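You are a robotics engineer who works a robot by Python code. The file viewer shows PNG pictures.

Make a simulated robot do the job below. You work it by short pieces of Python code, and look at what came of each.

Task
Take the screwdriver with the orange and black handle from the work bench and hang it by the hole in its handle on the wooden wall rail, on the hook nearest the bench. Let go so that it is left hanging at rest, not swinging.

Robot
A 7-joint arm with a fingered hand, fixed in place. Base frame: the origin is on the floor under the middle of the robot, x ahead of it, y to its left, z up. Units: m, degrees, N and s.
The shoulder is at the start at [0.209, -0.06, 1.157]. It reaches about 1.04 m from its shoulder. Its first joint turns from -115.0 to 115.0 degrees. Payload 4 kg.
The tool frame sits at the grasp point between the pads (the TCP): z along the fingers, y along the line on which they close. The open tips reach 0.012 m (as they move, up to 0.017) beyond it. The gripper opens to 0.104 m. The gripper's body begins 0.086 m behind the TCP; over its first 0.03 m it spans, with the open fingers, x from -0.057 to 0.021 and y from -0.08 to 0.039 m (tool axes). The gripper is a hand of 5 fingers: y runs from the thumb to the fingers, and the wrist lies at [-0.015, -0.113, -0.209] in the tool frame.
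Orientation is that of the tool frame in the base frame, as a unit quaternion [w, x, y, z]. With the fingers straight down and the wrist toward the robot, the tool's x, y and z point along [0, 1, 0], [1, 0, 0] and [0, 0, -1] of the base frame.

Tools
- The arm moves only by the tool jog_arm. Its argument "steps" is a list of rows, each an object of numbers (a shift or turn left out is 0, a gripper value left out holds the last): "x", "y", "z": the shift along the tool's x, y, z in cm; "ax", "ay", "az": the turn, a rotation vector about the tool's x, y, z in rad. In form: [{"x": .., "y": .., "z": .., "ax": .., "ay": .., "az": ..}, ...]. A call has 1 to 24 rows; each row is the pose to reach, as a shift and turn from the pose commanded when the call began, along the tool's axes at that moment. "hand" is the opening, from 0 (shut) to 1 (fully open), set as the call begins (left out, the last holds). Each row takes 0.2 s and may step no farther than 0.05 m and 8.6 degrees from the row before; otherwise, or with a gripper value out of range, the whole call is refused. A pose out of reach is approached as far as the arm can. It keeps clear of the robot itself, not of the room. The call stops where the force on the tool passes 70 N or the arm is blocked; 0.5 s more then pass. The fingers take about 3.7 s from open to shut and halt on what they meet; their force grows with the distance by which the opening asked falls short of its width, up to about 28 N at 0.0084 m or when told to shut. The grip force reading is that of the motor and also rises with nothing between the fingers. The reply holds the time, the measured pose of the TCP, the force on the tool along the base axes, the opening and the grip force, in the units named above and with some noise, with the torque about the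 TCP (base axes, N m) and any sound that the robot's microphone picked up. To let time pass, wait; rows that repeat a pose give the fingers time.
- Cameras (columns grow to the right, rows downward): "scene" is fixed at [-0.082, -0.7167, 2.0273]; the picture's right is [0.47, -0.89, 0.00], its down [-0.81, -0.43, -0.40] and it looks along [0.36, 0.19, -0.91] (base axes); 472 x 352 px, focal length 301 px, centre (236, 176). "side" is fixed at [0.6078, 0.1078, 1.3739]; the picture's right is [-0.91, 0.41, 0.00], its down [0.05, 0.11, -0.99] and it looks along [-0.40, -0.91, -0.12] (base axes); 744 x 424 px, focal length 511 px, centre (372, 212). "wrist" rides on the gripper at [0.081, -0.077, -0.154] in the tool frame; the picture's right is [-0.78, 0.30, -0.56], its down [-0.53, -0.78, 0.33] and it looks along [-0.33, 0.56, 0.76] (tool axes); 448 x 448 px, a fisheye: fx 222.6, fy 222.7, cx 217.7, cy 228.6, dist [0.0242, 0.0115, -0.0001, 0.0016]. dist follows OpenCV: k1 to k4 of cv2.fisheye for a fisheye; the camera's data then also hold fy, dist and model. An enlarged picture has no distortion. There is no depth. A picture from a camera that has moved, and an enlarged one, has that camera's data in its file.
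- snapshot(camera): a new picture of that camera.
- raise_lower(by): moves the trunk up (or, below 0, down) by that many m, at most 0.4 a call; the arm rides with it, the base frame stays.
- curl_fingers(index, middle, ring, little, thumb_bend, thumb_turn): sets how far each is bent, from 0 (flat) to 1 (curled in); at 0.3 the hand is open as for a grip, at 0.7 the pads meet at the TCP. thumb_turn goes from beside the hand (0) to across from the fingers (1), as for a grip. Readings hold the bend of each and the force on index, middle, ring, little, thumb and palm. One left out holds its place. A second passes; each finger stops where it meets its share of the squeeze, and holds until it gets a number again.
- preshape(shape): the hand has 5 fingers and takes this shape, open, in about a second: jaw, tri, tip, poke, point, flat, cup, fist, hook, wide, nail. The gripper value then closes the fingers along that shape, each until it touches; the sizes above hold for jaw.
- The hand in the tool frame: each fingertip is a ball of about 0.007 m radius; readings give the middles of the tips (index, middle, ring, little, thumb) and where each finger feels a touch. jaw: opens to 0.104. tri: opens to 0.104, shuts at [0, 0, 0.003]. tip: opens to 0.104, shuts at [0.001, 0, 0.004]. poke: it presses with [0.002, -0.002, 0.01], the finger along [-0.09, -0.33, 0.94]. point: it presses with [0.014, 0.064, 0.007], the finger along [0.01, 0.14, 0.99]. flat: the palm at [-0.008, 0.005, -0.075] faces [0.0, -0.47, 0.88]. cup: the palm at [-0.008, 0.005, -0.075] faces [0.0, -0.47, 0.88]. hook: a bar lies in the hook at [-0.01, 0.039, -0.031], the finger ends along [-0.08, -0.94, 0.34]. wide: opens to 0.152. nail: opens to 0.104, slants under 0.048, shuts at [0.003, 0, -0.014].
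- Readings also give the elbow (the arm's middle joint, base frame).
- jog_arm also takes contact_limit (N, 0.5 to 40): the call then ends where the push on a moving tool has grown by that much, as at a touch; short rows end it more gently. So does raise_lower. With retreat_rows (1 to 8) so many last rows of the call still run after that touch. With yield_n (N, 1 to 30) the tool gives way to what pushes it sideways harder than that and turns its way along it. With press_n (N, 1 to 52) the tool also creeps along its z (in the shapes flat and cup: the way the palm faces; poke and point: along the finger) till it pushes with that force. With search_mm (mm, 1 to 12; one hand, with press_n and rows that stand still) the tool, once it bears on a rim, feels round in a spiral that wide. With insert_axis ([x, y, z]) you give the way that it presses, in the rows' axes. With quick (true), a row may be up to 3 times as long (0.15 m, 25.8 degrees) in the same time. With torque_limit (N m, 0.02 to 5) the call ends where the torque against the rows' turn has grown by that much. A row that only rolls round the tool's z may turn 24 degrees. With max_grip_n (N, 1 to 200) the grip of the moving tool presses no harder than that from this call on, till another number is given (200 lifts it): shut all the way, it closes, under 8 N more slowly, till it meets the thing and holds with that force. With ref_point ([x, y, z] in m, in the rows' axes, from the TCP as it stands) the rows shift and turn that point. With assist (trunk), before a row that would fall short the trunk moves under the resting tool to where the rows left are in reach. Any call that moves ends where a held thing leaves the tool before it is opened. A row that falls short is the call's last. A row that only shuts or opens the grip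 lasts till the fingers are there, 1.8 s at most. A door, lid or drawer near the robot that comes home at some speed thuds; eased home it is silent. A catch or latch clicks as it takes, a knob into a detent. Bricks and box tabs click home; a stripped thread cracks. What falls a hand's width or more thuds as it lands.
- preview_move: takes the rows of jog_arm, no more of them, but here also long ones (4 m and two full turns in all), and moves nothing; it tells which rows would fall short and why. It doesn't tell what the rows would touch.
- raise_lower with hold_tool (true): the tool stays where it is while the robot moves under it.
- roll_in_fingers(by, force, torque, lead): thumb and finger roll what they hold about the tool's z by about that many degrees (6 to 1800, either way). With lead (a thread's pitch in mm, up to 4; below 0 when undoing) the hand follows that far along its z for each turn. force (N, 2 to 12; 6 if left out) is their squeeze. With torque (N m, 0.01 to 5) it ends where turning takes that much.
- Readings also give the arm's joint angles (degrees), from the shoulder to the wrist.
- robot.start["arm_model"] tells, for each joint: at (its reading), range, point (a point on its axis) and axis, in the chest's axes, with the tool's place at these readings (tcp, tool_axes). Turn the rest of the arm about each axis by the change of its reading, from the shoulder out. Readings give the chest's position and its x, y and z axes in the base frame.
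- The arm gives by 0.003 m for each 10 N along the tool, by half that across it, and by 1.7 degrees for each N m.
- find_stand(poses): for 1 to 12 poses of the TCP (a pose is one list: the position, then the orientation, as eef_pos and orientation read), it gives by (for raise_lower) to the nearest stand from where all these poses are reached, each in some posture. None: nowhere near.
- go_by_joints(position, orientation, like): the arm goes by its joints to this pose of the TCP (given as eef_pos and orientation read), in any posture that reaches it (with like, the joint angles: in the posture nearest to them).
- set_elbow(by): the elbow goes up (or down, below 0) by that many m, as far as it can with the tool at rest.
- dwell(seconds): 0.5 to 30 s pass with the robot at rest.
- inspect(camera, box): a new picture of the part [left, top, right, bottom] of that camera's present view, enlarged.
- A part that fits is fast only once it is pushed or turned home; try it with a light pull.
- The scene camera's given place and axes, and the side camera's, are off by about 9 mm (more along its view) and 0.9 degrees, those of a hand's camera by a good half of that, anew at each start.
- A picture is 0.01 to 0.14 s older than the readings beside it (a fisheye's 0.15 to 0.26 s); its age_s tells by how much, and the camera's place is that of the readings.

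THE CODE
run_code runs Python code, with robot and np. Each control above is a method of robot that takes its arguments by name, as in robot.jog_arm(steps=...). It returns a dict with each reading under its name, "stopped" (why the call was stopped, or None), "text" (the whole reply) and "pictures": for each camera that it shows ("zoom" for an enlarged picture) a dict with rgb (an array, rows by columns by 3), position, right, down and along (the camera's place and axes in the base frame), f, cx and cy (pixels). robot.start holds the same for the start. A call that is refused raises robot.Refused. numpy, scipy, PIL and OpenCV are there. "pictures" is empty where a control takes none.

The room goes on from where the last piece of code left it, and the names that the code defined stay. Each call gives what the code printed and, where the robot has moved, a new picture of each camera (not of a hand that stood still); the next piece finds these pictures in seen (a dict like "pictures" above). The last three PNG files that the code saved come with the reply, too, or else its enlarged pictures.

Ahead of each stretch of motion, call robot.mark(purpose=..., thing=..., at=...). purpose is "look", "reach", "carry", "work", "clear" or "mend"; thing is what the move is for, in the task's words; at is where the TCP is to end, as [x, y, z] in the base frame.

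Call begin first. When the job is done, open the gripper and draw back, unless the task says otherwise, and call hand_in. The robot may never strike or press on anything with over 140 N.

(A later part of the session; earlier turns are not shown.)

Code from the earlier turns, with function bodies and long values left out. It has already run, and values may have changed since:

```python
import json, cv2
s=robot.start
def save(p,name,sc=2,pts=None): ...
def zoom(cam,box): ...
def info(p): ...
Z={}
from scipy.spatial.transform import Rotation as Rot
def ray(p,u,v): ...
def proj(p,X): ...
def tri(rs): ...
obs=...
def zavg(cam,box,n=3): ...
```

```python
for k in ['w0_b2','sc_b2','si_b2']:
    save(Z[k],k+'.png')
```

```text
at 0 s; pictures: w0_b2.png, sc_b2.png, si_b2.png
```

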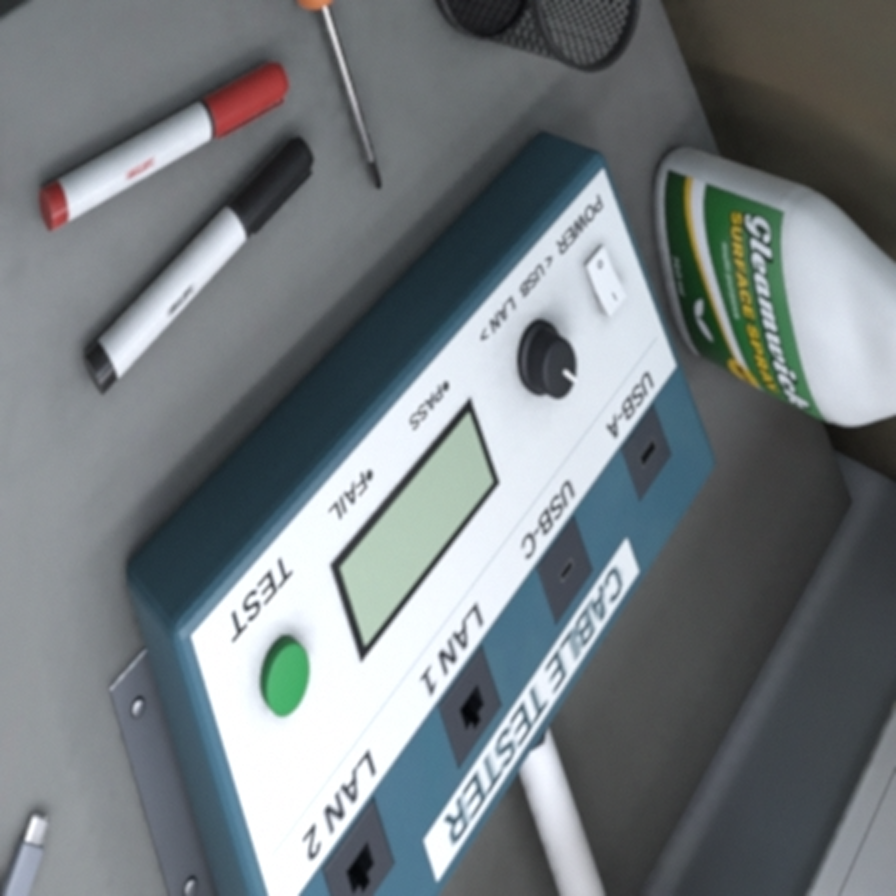

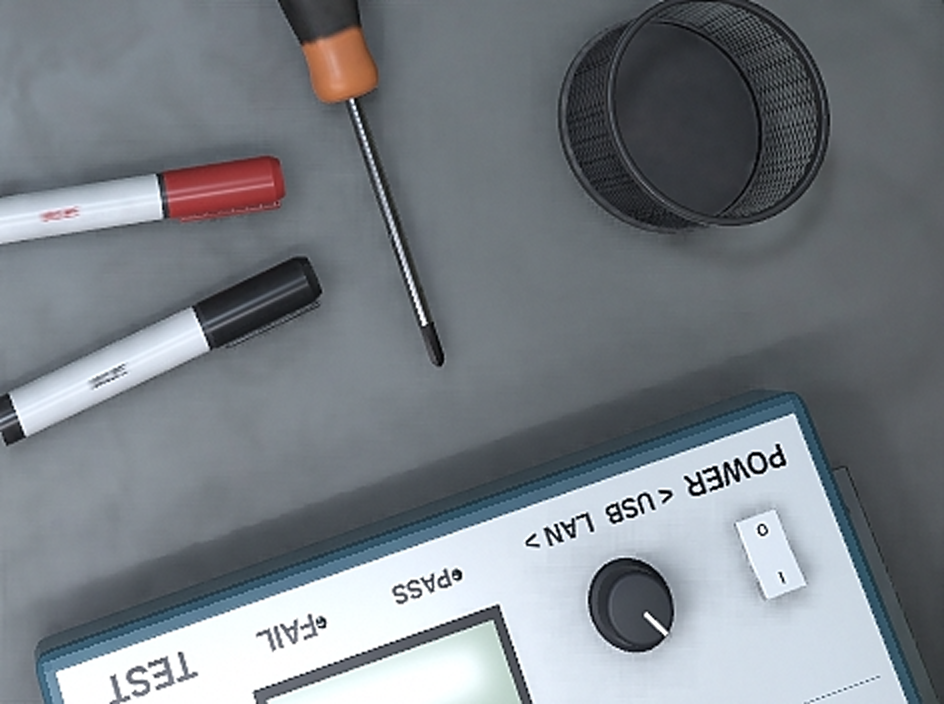

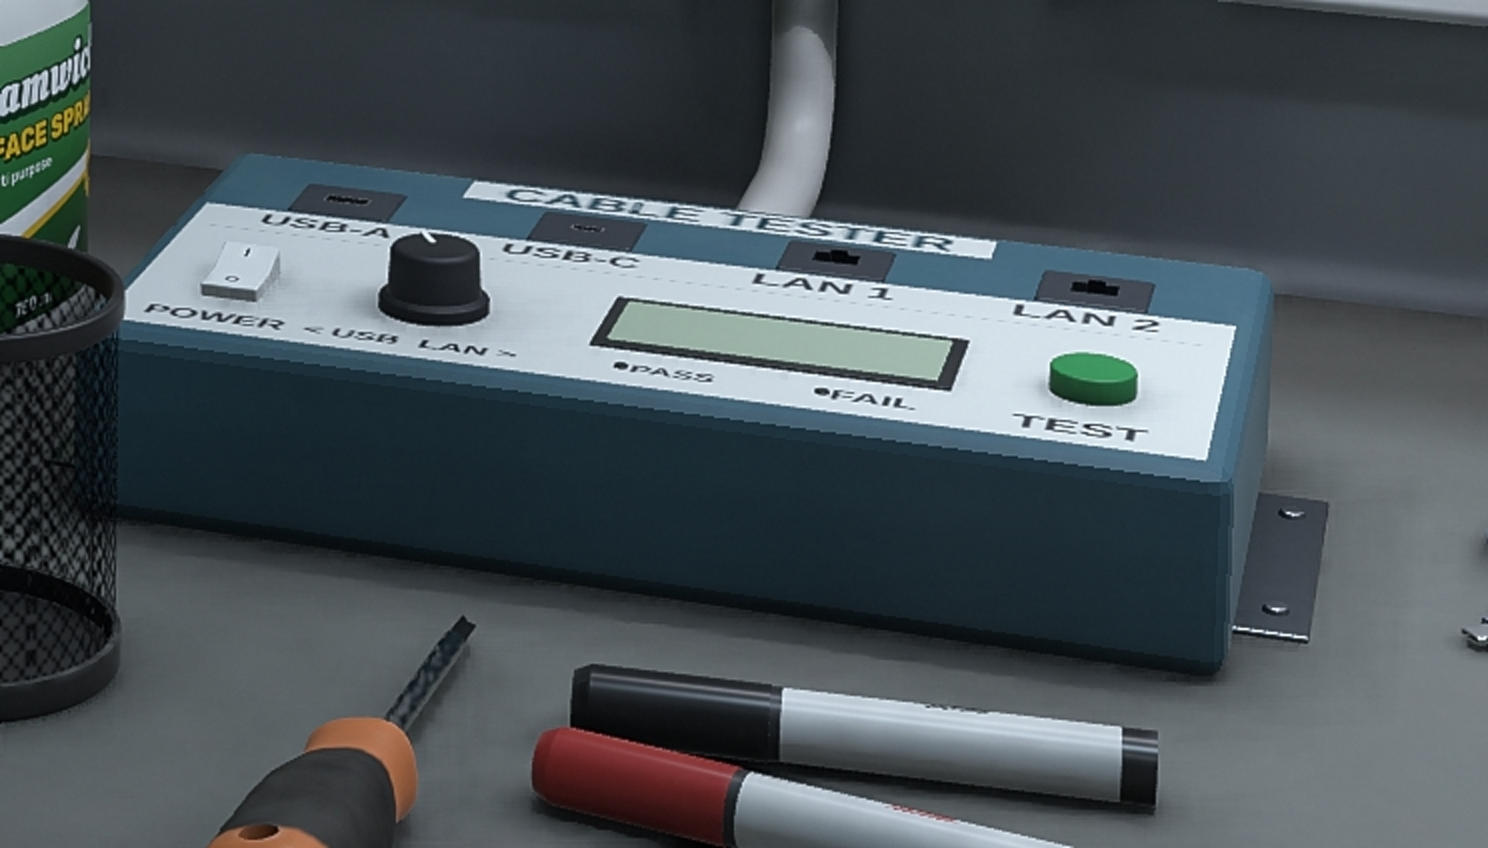

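```python
Z['sc_h0']=zoom('scene',[140,130,220,200])
Z['si_h0']=zoom('side',[480,70,620,152])
Z['w0_h']=zoom('wrist',[160,185,330,355])
for k in ['sc_h0','si_h0','w0_h']:
    save(Z[k],k+'.png')
```

```text
at 0 s; pictures: sc_h0.png, si_h0.png, w0_h.png
```

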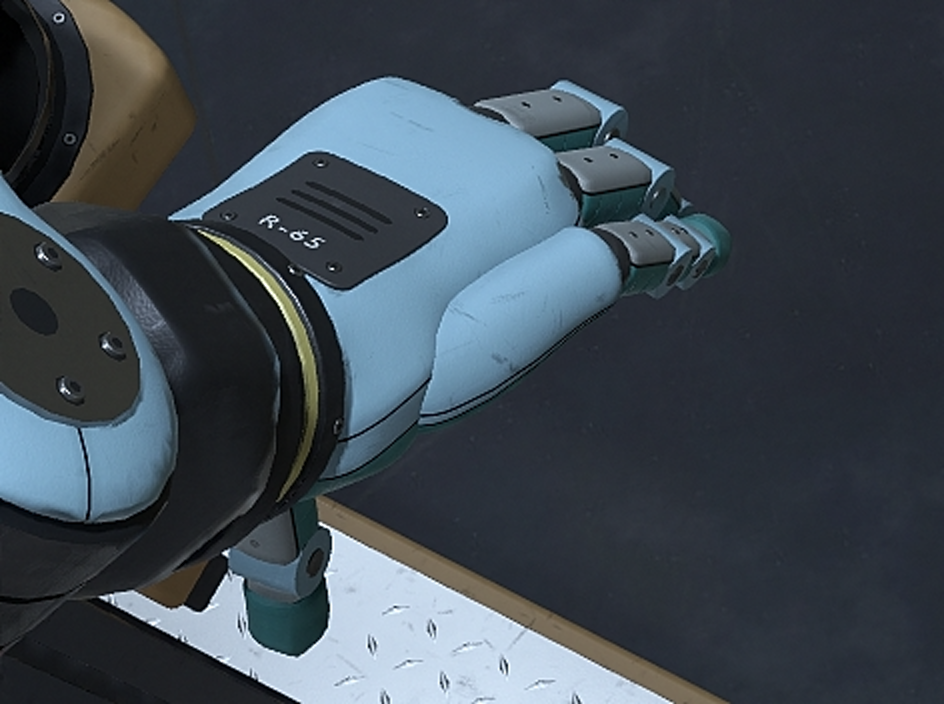

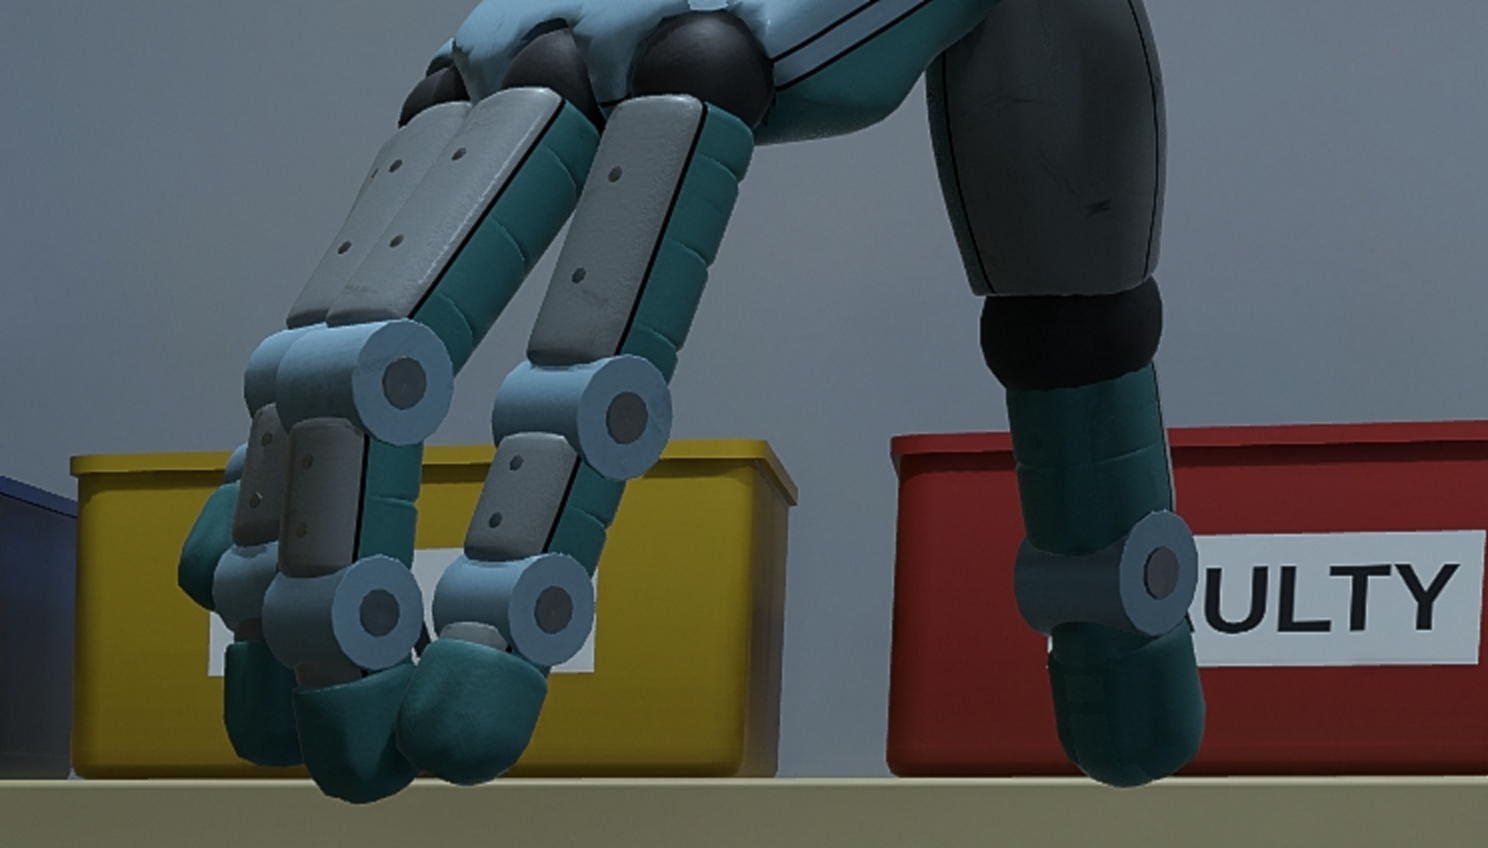

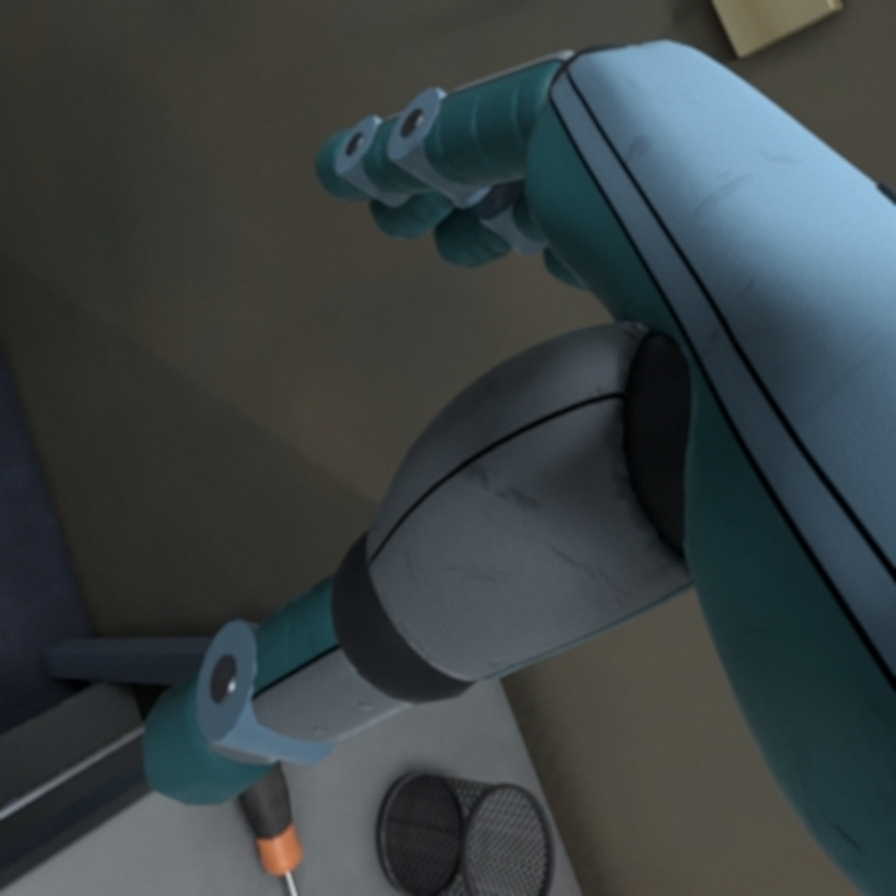

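```python
from scipy.optimize import least_squares
def q2R(q): return Rot.from_quat([q[1],q[2],q[3],q[0]]).as_matrix()
def R2q(R):
    q=Rot.from_matrix(R).as_quat(); return [q[3],q[0],q[1],q[2]]
def camof(k): return 'sc' if k.startswith('sc') else 'si' if k.startswith('si') else 'w'
CAL={c:np.zeros(6) for c in ['sc','si','w']}
def corr(p,d):
    Rc=np.c_[p['right'],p['down'],p['along']]
    R2=Rc@Rot.from_rotvec(d[3:]).as_matrix()
    q=dict(p);q['position']=p['position']+Rc@d[:3];q['right'],q['down'],q['along']=R2.T
    return q
def C(k): return corr(Z[k],CAL[camof(k)])
OBS={
'h1':[('sc_hk',191.5,312),('si_hk',1033,318),('w0_hk',290,417.5)],
'h2':[('sc_rail2',420,572.5),('si_rail2',1284,319.5),('w0_rail2',436.5,779)],
'h3':[('sc_rail2',249,219),('si_rail2',228,439.5),('w0_rail2',301,491)],
'railtop':[('sc_hk',759,461),('si_hk',774,146),('w0_hk',624,657)],
'railbot':[('sc_hk',677,632),('si_hk',792,666),('w0_hk',417,761)],
'key':[('w0_b1',519,205),('sc_b1',578,201),('si_b1',425,632)],
'led':[('w0_b1',150,834),('sc_b1',195,635),('si_b1',1284,522)],
'pT':[('w0_b2',192,637),('sc_b2',55,671),('si_b2',1206,460)],
'pass':[('w0_b2',445,386),('sc_b2',457,574),('si_b2',621,366)],
'fail':[('w0_b2',369,475),('sc_b2',321,621),('si_b2',822,391)],
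'pP':[('w0_b2',605,168),('sc_b2',794,414)],
'swO':[('w0_b2',600,264),('sc_b2',762,530),('si_b2',232,278)],
'phone':[('w0_b1',528,774),('si_b1',690,297)],
'thIP0':[('w0_h',223,678),('si_h0',1160,573)],
'iPIP0':[('w0_h',413,122),('si_h0',627,418)],
'iDIP0':[('w0_h',355,144),('si_h0',554,609)],
'hole0':[('sc_hole',643*2/3,260*2/3),('si_sd',585,441)],
}
P0=np.array(s['eef_pos']);R0=q2R(s['orientation'])
ft=np.array(s['fingertips'])
KNOWN=[('si_h0',1128,735,P0+R0@ft[4],0.002),('si_h0',462,732,P0+R0@ft[0],0.002),('si_h0',358,750,P0+R0@ft[1],0.002),('sc_h0',288,622,P0+R0@ft[4],0.003),('w0_h',345,165,P0+R0@ft[0],0.002)]
EXTRA=lambda X:[(X['h1'][2]-X['h2'][2])/2e-4,(X['h1'][2]-X['h3'][2])/2e-4,(X['pT'][2]-X['pP'][2])/4e-4,(X['railtop'][0]-X['railbot'][0])/6e-4,(X['railtop'][1]-X['railbot'][1])/6e-4]
def BA(verbose=True):
    global X
    names=list(OBS)
    X0=[tri([ray(C(k),u/2,v/2) for k,u,v in OBS[n]])[0] for n in names]
    x0=np.r_[CAL['sc'],CAL['si'],CAL['w'],np.ravel(X0)]
    keys=set(k for n in names for k,_,_ in OBS[n])|set(k[0] for k in KNOWN)
    def res(x,show=False):
        cal={'sc':x[:6],'si':x[6:12],'w':x[12:18]}
        Xs=dict(zip(names,x[18:].reshape(-1,3)))
        cams={k:corr(Z[k],cal[camof(k)]) for k in keys}
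        r=[]
        for c,sc in (('sc',1),('si',1),('w',.55)):
            r+=list(cal[c]/(sc*np.array([.005,.005,.009,.009,.009,.009])))
        for n in names:
            e=[]
            for k,u,v in OBS[n]:
                p=cams[k];d=proj(p,Xs[n])-np.array([u,v])/2
                sg=np.hypot(0.6,p['f']*(0.0006 if camof(k)=='w' else 0.0001))
                r+=list(d/sg);e.append((k,d.round(1).tolist()))
            if show: print(n,Xs[n],e)
        for k,u,v,P,sg in KNOWN:
            p=cams[k];d=(proj(p,P)-np.array([u,v])/2)/p['f']*((P-p['position'])@p['along'])
            r+=list(d/sg)
            if show: print(k,d)
        r+=EXTRA(Xs)
        return np.array(r)
    o=least_squares(res,x0,x_scale=0.01)
    CAL['sc'],CAL['si'],CAL['w']=o.x[:6],o.x[6:12],o.x[12:18]
    X=dict(zip(names,o.x[18:].reshape(-1,3)))
    if verbose:
        res(o.x,True); print(CAL,o.cost)
        sd=np.sqrt(np.diag(np.linalg.inv(o.jac.T@o.jac)));print('sd',sd[:21],sd[-3:])
BA()
for k,o in obs.items():
    print(k,*tri([ray(C(c),u,v) for c,u,v in o]))
```

```text
h1 [ 0.4905 -0.5985  1.3202] [('sc_hk', [-0.3, 0.3]), ('si_hk', [-0.2, -0.1]), ('w0_hk', [0.1, 0.2])]
h2 [ 0.5944 -0.4933  1.3203] [('sc_rail2', [0.0, -0.1]), ('si_rail2', [0.0, 0.1]), ('w0_rail2', [0.0, 0.1])]
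h3 [ 0.6984 -0.3882  1.3202] [('sc_rail2', [-0.1, -0.1]), ('si_rail2', [0.0, 0.0]), ('w0_rail2', [0.3, 0.0])]
railtop [ 0.4996 -0.711   1.3317] [('sc_hk', [0.4, -0.3]), ('si_hk', [0.3, 0.2]), ('w0_hk', [-0.2, -0.5])]
railbot [ 0.4996 -0.711   1.2746] [('sc_hk', [-0.1, 0.4]), ('si_hk', [-0.1, -0.0]), ('w0_hk', [0.3, -0.5])]
key [-0.0912 -0.6178  0.8932] [('w0_b1', [-0.2, -0.3]), ('sc_b1', [0.0, 0.2]), ('si_b1', [-0.0, -0.1])]
led [-0.287  -0.5681  0.9028] [('w0_b1', [-0.2, 0.3]), ('sc_b1', [-0.2, -0.2]), ('si_b1', [-0.4, 0.1])]
pT [-0.1785 -0.7857  0.9429] [('w0_b2', [-0.4, -0.5]), ('sc_b2', [0.2, 0.2]), ('si_b2', [0.2, -0.3])]
pass [-0.0837 -0.8975  0.9429] [('w0_b2', [0.3, 0.1]), ('sc_b2', [-0.3, 0.1]), ('si_b2', [-0.2, 0.1])]
fail [-0.12   -0.8612  0.9432] [('w0_b2', [0.2, -0.1]), ('sc_b2', [-0.2, 0.1]), ('si_b2', [-0.1, 0.0])]
pP [ 0.0219 -0.9845  0.9429] [('w0_b2', [-0.6, 0.5]), ('sc_b2', [0.3, -0.3])]
swO [-0.0192 -0.9869  0.9471] [('w0_b2', [0.2, 0.4]), ('sc_b2', [-0.0, -0.2]), ('si_b2', [-0.1, 0.1])]
phone [-0.2698 -0.7193  0.8976] [('w0_b1', [0.3, -0.0]), ('si_b1', [0.2, 0.0])]
thIP0 [ 0.0501 -0.4334  1.4039] [('w0_h', [0.4, -0.1]), ('si_h0', [0.3, 0.2])]
iPIP0 [ 0.1461 -0.4266  1.4209] [('w0_h', [-0.5, 0.3]), ('si_h0', [-0.2, -0.3])]
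iDIP0 [ 0.1545 -0.4286  1.3974] [('w0_h', [-0.1, 0.0]), ('si_h0', [-0.0, -0.0])]
hole0 [ 0.1128 -0.741   0.9194] [('sc_hole', [0.3, -0.1]), ('si_sd', [0.2, 0.0])]
si_h0 [0.0001 0.0005]
si_h0 [0.0006 0.0008]
si_h0 [ 0.0018 -0.0006]
sc_h0 [ 0.0005 -0.0035]
w0_h [-0.      0.0006]
{'sc': array([-0.0047,  0.0047,  0.0004, -0.0038, -0.014 , -0.0036]), 'si': array([ 0.002 ,  0.0026,  0.0072,  0.0001, -0.0152, -0.0021]), 'w': array([-0.0019, -0.0022, -0.0038, -0.0013, -0.0013,  0.0065])} 12.765963831045932
sd [0.0028 0.0018 0.0053 0.0016 0.0032 0.0034 0.0028 0.0014 0.0052 0.0014 0.0034 0.0027 0.0011 0.0014 0.0018 0.0024 0.0027 0.0027 0.003  0.0021 0.0016] [0.002  0.0029 0.0037]
hooktip [ 0.4906 -0.5985  1.3202] [0.0001 0.0001 0.    ]
hookbend [ 0.5016 -0.6094  1.303 ] [0.0002 0.0003 0.0003]
hookbase [ 0.5507 -0.658   1.3027] [0.0004 0.0002 0.0003]
railtop [ 0.4995 -0.7111  1.3316] [0.0002 0.0002 0.0002]
railbot [ 0.4996 -0.711   1.2745] [0.0003 0.     0.0003]
sdtip [-0.0218 -0.871   0.8942] [0.0002 0.0003 0.0004]
sdneck [ 0.0477 -0.7982  0.9052] [0.0015 0.0007 0.0011]
hole [ 0.1132 -0.7406  0.9197] [0. 0.]
redcap [ 0.0103 -0.7884  0.897 ] [0.0004 0.0005 0.0008]
at 0 s; pictures: none, as the robot has not moved
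```

```python
def onz(k,u,v,z):
    o,d=ray(C(k),u,v); return o+d*(z-o[2])/d[2]
zc=0.9045
L=[(489,275),(508,335),(545,450),(585,568),(620,660),(678,768),(703,850),(712,895)]
Rr=[(716,205),(733,258),(775,375),(812,495),(838,595),(853,712),(885,800),(904,850)]
for a,b in zip(L,Rr):
    A=onz('sc_hole',a[0]/3,a[1]/3,zc);B=onz('sc_hole',b[0]/3,b[1]/3,zc)
    print((A+B)/2,np.linalg.norm(A-B))
print('end',onz('sc_hole',585/3,173/3,zc),'neck',onz('sc_hole',823/3,925/3,zc))
print('edge',onz('sc_hole',430/3,383/3,.8885),onz('sc_hole',1400/3,72/3,.8885))
print('cup',onz('sc_sd',405,190,.8885),onz('sc_sd',428,184,.99),onz('sc_sd',343,190,.8885))
Z['si_end']=zavg('side',[420,372,455,398]); save(Z['si_end'],'a.png',2); print(info(Z['si_end']))
Z['sc_end']=zavg('scene',[264,252,280,264]); save(Z['sc_end'],'b.png',2); print(info(Z['sc_end']))
Z['sc_all']=zoom('scene',[0,290,180,351]); save(Z['sc_all'],'c.png',2)
```

```text
[ 0.1151 -0.7352  0.9045] 0.03297543921461915
[ 0.1095 -0.7406  0.9045] 0.03294113306968953
[ 0.0981 -0.752   0.9045] 0.033307873143509
[ 0.0864 -0.7633  0.9045] 0.032634907277382406
[ 0.0771 -0.7723  0.9045] 0.030974968118793786
[ 0.0663 -0.7828  0.9045] 0.024891206565463914
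[ 0.0583 -0.7907  0.9045] 0.02544449413445705
[ 0.0537 -0.7949  0.9045] 0.026501036682075863
end [ 0.1221 -0.7291  0.9045] neck [ 0.0486 -0.7994  0.9045]
edge [ 0.0893 -0.7228  0.8885] [ 0.1917 -0.8242  0.8885]
cup [ 0.1045 -0.9185  0.8885] [ 0.0984 -0.9127  0.99  ] [ 0.0824 -0.8773  0.8885]
{'position': array([0.6078, 0.1078, 1.3739]), 'right': array([-0.914 ,  0.4057,  0.    ]), 'down': array([ 0.0489,  0.1101, -0.9927]), 'along': array([-0.4027, -0.9074, -0.1205]), 'f': 8180.3, 'cx': -676.0, 'cy': -2556.0, 'age_s': 0.021, 'rgb': (424, 744, 3)}
{'position': array([-0.082 , -0.7167,  2.0273]), 'right': array([ 0.4656, -0.885 ,  0.    ]), 'down': array([-0.8093, -0.4257, -0.4048]), 'along': array([ 0.3582,  0.1885, -0.9144]), 'f': 4815.6, 'cx': -340.0, 'cy': -1136.0, 'age_s': 0.02, 'rgb': (352, 472, 3)}
at 0 s; pictures: a.png, b.png, c.png
```

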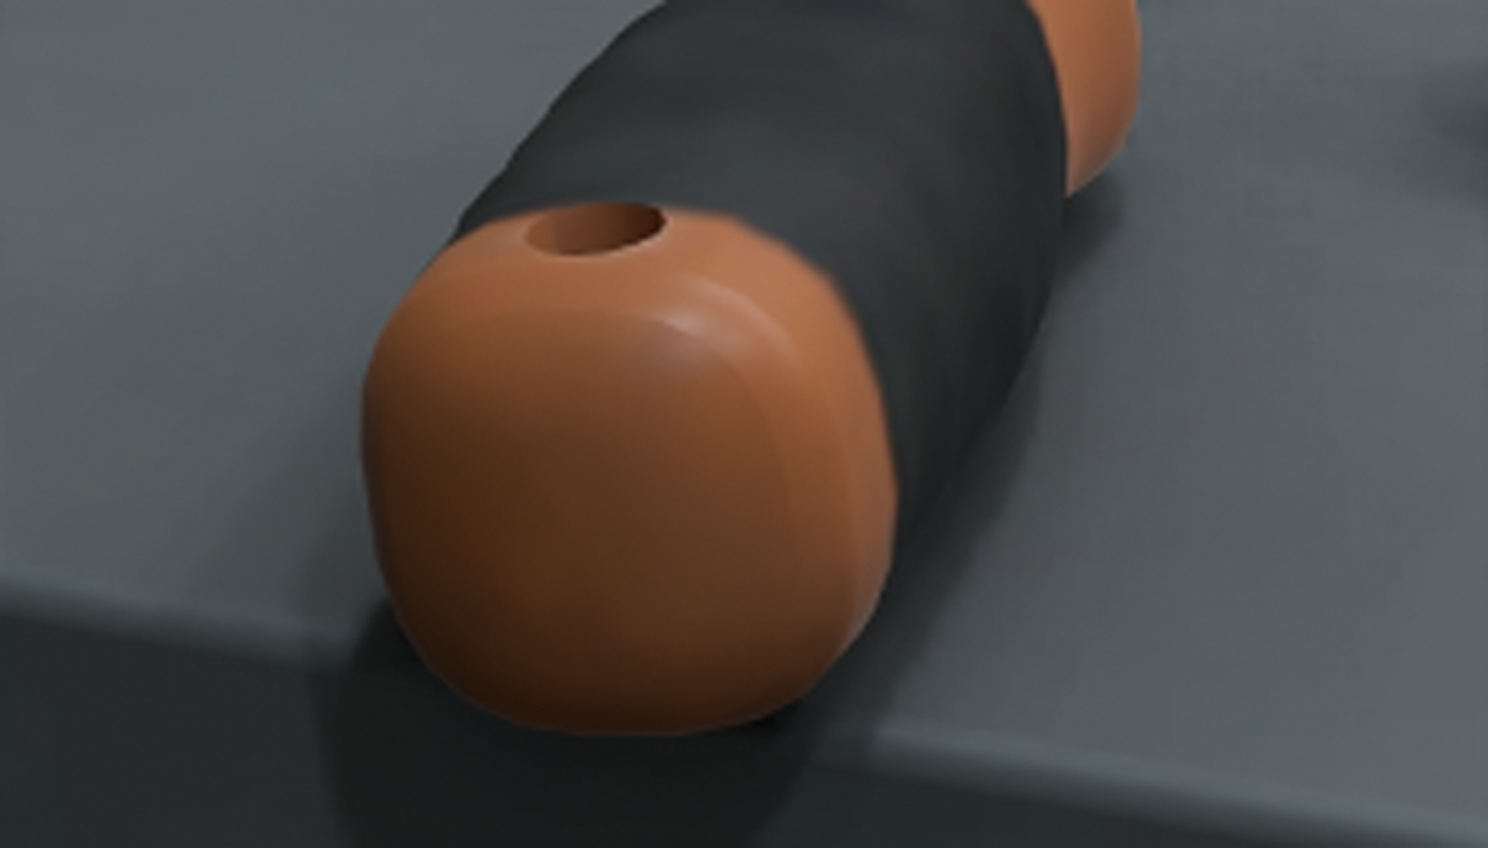

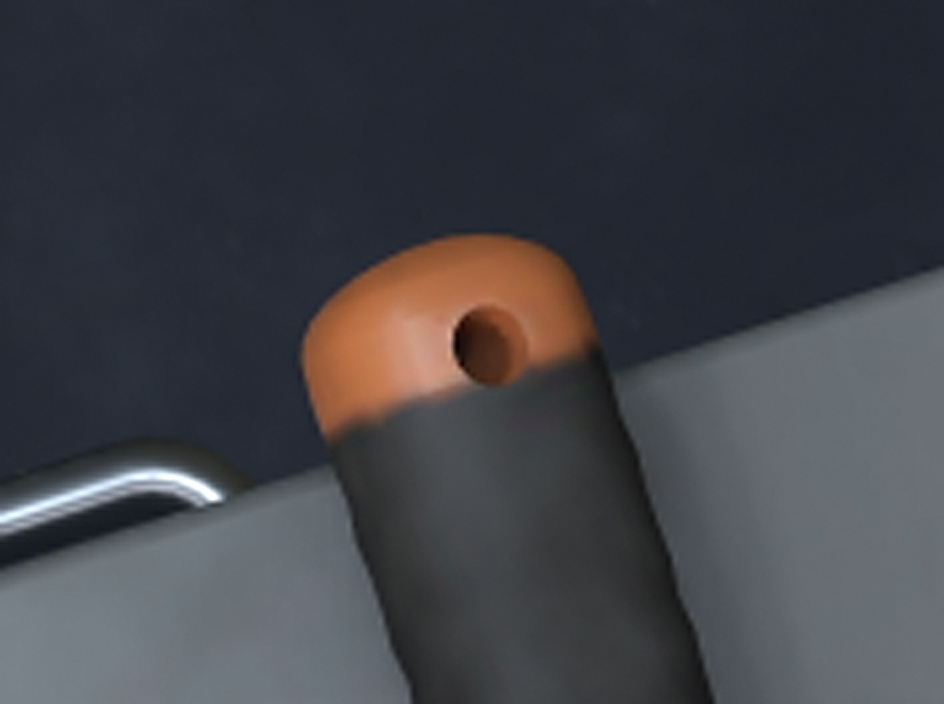

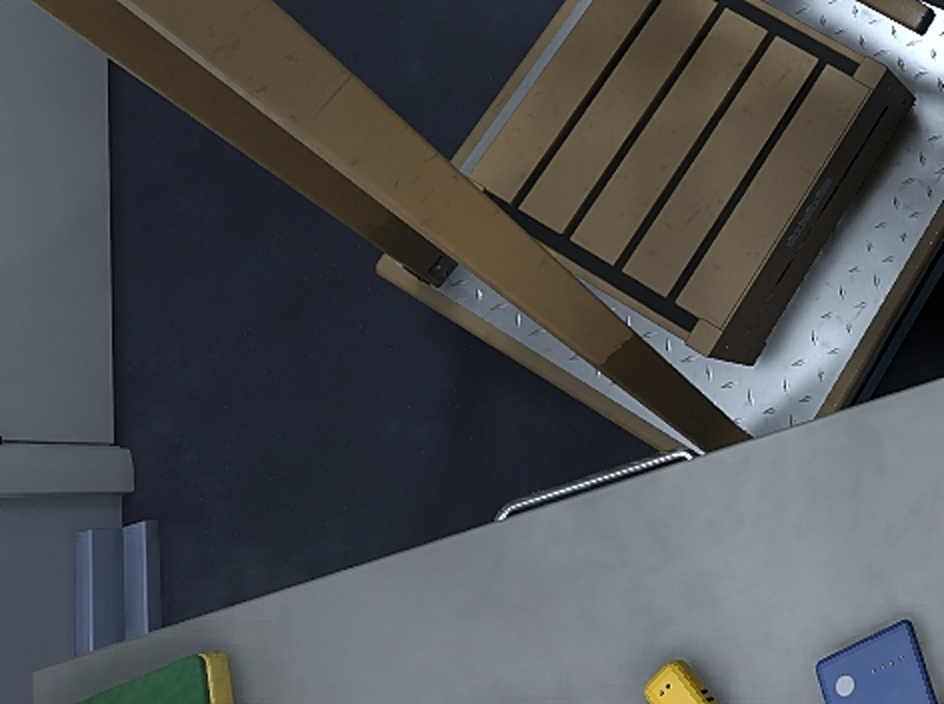

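```python
def unit(v): v=np.array(v,float); return v/np.linalg.norm(v)
def plane(k,a,b):
    o,d1=ray(C(k),*a);_,d2=ray(C(k),*b);n=unit(np.cross(d1,d2));return n,n@o
pl=[plane('sc_b2',(352/2,100/2),(427/2,325/2)),plane('si_b2',(396/2,722/2),(461/2,634/2)),plane('w0_sd',(416/2,415/2),(497/2,675/2))]
N=np.array([p[0] for p in pl]);ax=np.linalg.svd(N)[2][2];ax*=np.sign(ax[0]);print('axis',ax,np.linalg.svd(N)[1])
for t in [(-.0218,-.871,.894),(.0486,-.7994,.9),(.1118,-.7385,.905)]:
    print(np.linalg.lstsq(np.r_[N,[ax]],np.r_[[p[1] for p in pl],ax@t],rcond=None)[0])
def frame(x,z):
    z=unit(z);x=unit(x-z*(z@x));return np.c_[x,np.cross(z,x),z]
def rows(poses,P,R):
    out=[]
    for p,r in poses:
        d=R.T@(p-P)*100;w=Rot.from_matrix(R.T@r).as_rotvec()
        out.append(dict(x=float(d[0]),y=float(d[1]),z=float(d[2]),ax=float(w[0]),ay=float(w[1]),az=float(w[2])))
    return out
def slerp(Ra,Rb,t): return Ra@Rot.from_rotvec(Rot.from_matrix(Ra.T@Rb).as_rotvec()*t).as_matrix()
def bez(pts,t):
    pts=[np.array(p,float) for p in pts]
    while len(pts)>1: pts=[a*(1-t)+b*t for a,b in zip(pts,pts[1:])]
    return pts[0]
def ease(t): return t*t*(3-2*t)
def check(poses,P,R):
    ps=[(P,R)]+poses
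    return max(np.linalg.norm(a[0]-b[0]) for a,b in zip(ps,ps[1:])),max(np.degrees(Rot.from_matrix(a[1].T@b[1]).magnitude()) for a,b in zip(ps,ps[1:]))
up=np.array([0,0,1.])
hx=unit([.717,.697,0.04]);side=unit(np.cross(hx,up));rl=np.radians(8)
hz=-(np.cos(rl)*np.cross(side,hx)+np.sin(rl)*side)
Rg=frame(hx,hz);print(Rg)
Pax=np.array([.1221,-.7291,.9055])-hx*.040
Pg=Pax-hz*0.007
Ppre=Pg-hz*0.07
path=[(bez([P0,P0+(Ppre-P0)*np.array([.6,.6,.25]),Ppre-hz*.12,Ppre],ease(t)),slerp(R0,Rg,ease(min(1,t*1.1)))) for t in np.arange(1,21)/20]
print(check(path,P0,R0))
print(robot.preview_move(steps=rows(path+[(Pg,Rg)],P0,R0))['text'])
a_w=unit((X['h3']-X['h1'])*[1,1,0]);n_in=np.cross(a_w,up);print(a_w,n_in)
def Rhook(deg):
    t=np.radians(deg);return frame(up,n_in*np.cos(t)-up*np.sin(t))
Rh=Rhook(48);Ph=X['h1']-Rh@np.array([.0256,0,.05])
Rh0=Rhook(0);Ph0=np.array([.52,-.628,1.303])-Rh0@np.array([.0256,0,.007])
print(robot.preview_move(steps=rows([(Ppre,Rg),(Pg,Rg),(Pg+up*.12,Rg),(Ph,Rh),(Ph+Rh[:,2]*.05,Rh),(Ph0,Rh0)],P0,R0))['text'])
print(robot.find_stand(poses=[[float(v) for v in list(p)+R2q(r)] for p,r in [(Pg,Rg),(Ph,Rh),(Ph0,Rh0)]])['text'])
```

```text
axis [0.7013 0.7091 0.0727] [1.7032 0.3148 0.0086]
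[-0.0212 -0.8714  0.8924]
[ 0.0493 -0.8001  0.8997]
[ 0.1109 -0.7378  0.9061]
[[ 0.7165  0.6942 -0.0686]
 [ 0.6965 -0.7062  0.1274]
 [ 0.04   -0.1391 -0.9895]]
(np.float64(0.04399171083157455), np.float64(3.8115573787956394))
every row is in reach
fingertips at the last pose, as now bent (base frame): [[0.138, -0.795, 0.901], [0.127, -0.807, 0.899], [0.115, -0.819, 0.903], [0.104, -0.831, 0.921], [0.053, -0.716, 0.918]]
[ 0.7031  0.7111 -0.    ] [ 0.7111 -0.7031  0.    ]
every row is in reach
fingertips at the last pose, as now bent (base frame): [[0.476, -0.666, 1.285], [0.476, -0.667, 1.268], [0.473, -0.665, 1.251], [0.461, -0.65, 1.235], [0.557, -0.582, 1.278]]
by: 0.0
at 0 s; pictures: scene, wrist, side
```

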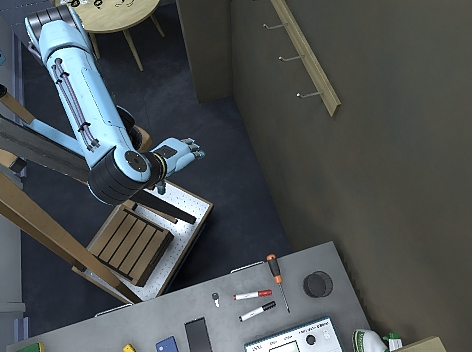

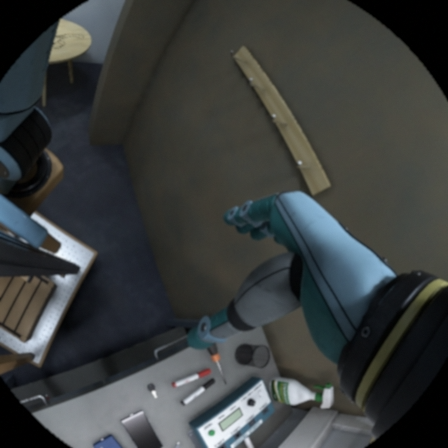

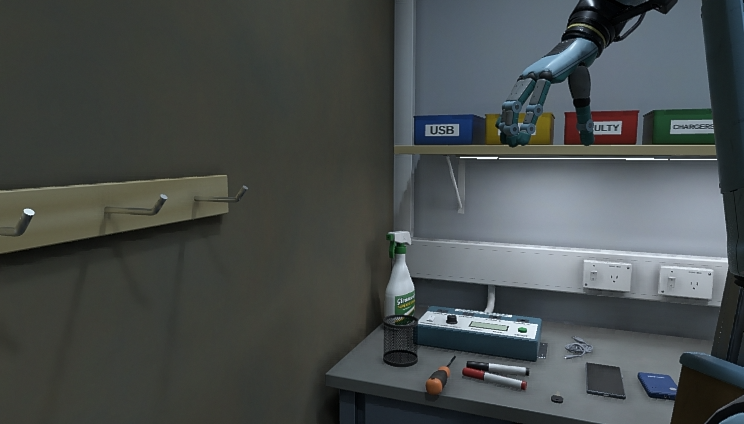

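```python
hx=unit([.712,.702,0.068]);side=unit(np.cross(hx,up));rl=np.radians(8)
hz=-(np.cos(rl)*np.cross(side,hx)+np.sin(rl)*side)
Rg=frame(hx,hz)
Pax=np.array([.1219,-.7289,.9062])-hx*.041
Pg=Pax-hz*0.007
Ppre=Pg-hz*0.06
path=[(bez([P0,P0+(Ppre-P0)*np.array([.6,.6,.25]),Ppre-hz*.12,Ppre],ease(t)),slerp(R0,Rg,ease(min(1,t*1.1)))) for t in np.arange(1,21)/20]
print(check(path,P0,R0))
robot.mark(purpose='reach',thing='screwdriver with the orange and black handle',at=[float(v) for v in Pg])
r=robot.preshape(shape='tri');print(r['text'])
CP,CR=P0.copy(),R0.copy()
def go(path,**kw):
    global CP,CR,r
    r=robot.jog_arm(steps=rows(path,CP,CR),**kw)
    CP,CR=path[-1][0].copy(),path[-1][1].copy()
    print(r['text']);print('stopped',r['stopped'],'err',np.array(r['eef_pos'])-CP,np.degrees(Rot.from_matrix(CR.T@q2R(r['orientation'])).as_rotvec()))
    return r
go(path,hand=0.6);
```

```text
(np.float64(0.044899608496623604), np.float64(3.7779620259056004))
clock: 0.9
eef_pos: [0.1035, -0.4416, 1.385]
orientation: [-0.001, 0.707, 0.707, 0.0]
contact_force: [-0.4, 0.5, 0.0]
ft_torque: [0.02, -0.03, 0.01]
width: 0.1019
grasp_force: 0.1
shape: tri
bend: [0.31, 0.3, 0.93, 0.92, 0.3, 0.97]
finger forces: [0.1, 0.0, 0.1, 0.0, 0.1, 0.1]
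fingertips: [[0.0091, 0.0582, 0.003], [-0.0085, 0.0587, 0.0045], [-0.0253, -0.0061, -0.0519], [-0.037, -0.0081, -0.0557], [-0.0002, -0.0578, 0.0023]]
joint angles: [80.2, 6.3, -43.2, 88.4, 35.9, 106.8, -119.5]
elbow: [0.1949, -0.1387, 1.5764]
trunk travel left (down, up): [-0.692, 0.218]
chest position: [0.2095, -0.001, 1.1565]
chest axes: [[1.0, 0.0, -0.0004], [0.0, 1.0, 0.0007], [0.0004, -0.0007, 1.0]]
clock: 6.1
eef_pos: [0.0955, -0.7674, 0.9711]
orientation: [-0.077, 0.921, 0.381, 0.007]
contact_force: [0.1, -0.9, -0.3]
ft_torque: [0.01, -0.01, 0.01]
width: 0.0627
grasp_force: 0.1
shape: tri
bend: [0.46, 0.46, 0.95, 0.96, 0.46, 0.99]
finger forces: [0.1, 0.1, 0.0, 0.0, 0.0, 0.1]
fingertips: [[0.0082, 0.0379, 0.0042], [-0.0091, 0.0398, 0.0044], [-0.0249, -0.0069, -0.055], [-0.0362, -0.0081, -0.0617], [-0.0005, -0.0394, 0.0034]]
joint angles: [86.4, 59.3, -37.9, 71.4, 69.9, 65.2, -96.8]
elbow: [0.2076, -0.4425, 1.3445]
joints allow a turn about the tool's z of: [170.0, -50.0]
trunk travel left (down, up): [-0.692, 0.218]
chest position: [0.2092, -0.0018, 1.1555]
chest axes: [[1.0, 0.0, -0.0004], [0.0, 1.0, 0.0015], [0.0004, -0.0015, 1.0]]
stopped None err [-0.0006  0.      0.0015] [-0.1245  0.2042 -0.0994]
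at 6 s; pictures: scene, wrist, side
```

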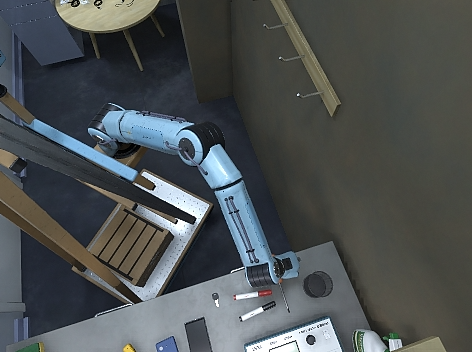

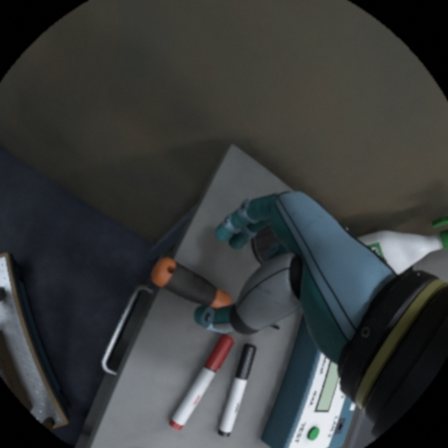

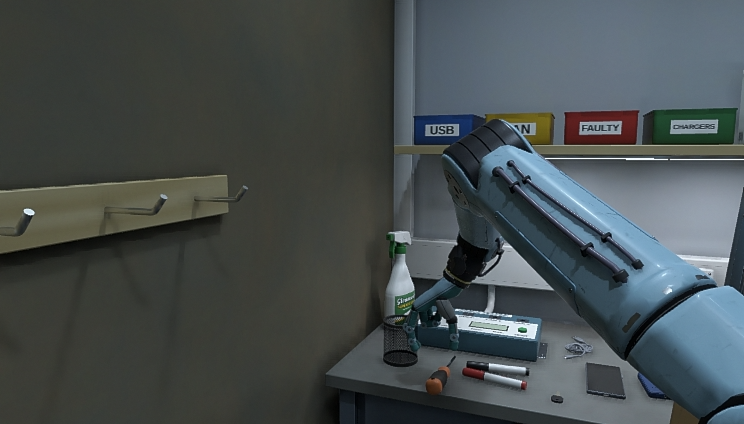

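```python
r1=r
Z['w1_sd']=zavg('wrist',[140,205,270,335])
Z['w1_b']=zavg('wrist',[255,345,355,445])
Z['si_h1']=zoom('side',[380,300,500,400])
for k in ['w1_sd','w1_b','si_h1']: save(Z[k],k+'.png')
print(info(Z['w1_sd']))
for k,ns in (('w1_sd',['hole0']),('w1_b',['pT','pass','fail'])):
    for n in ns: print(n,2*proj(C(k),X[n]))
```

```text
{'position': array([ 0.1064, -0.68  ,  1.1411]), 'right': array([-0.3151, -0.8321,  0.4564]), 'down': array([-0.9417,  0.2143, -0.2594]), 'along': array([ 0.118 , -0.5116, -0.8511]), 'f': 690.3, 'cx': 270.1, 'cy': 77.0, 'age_s': 0.212, 'rgb': (448, 448, 3)}
hole0 [232.4969 404.3224]
pT [327.8393 809.6263]
pass [425.1877 108.5773]
fail [408.2688 313.3955]
at 6 s; pictures: w1_sd.png, w1_b.png, si_h1.png
```

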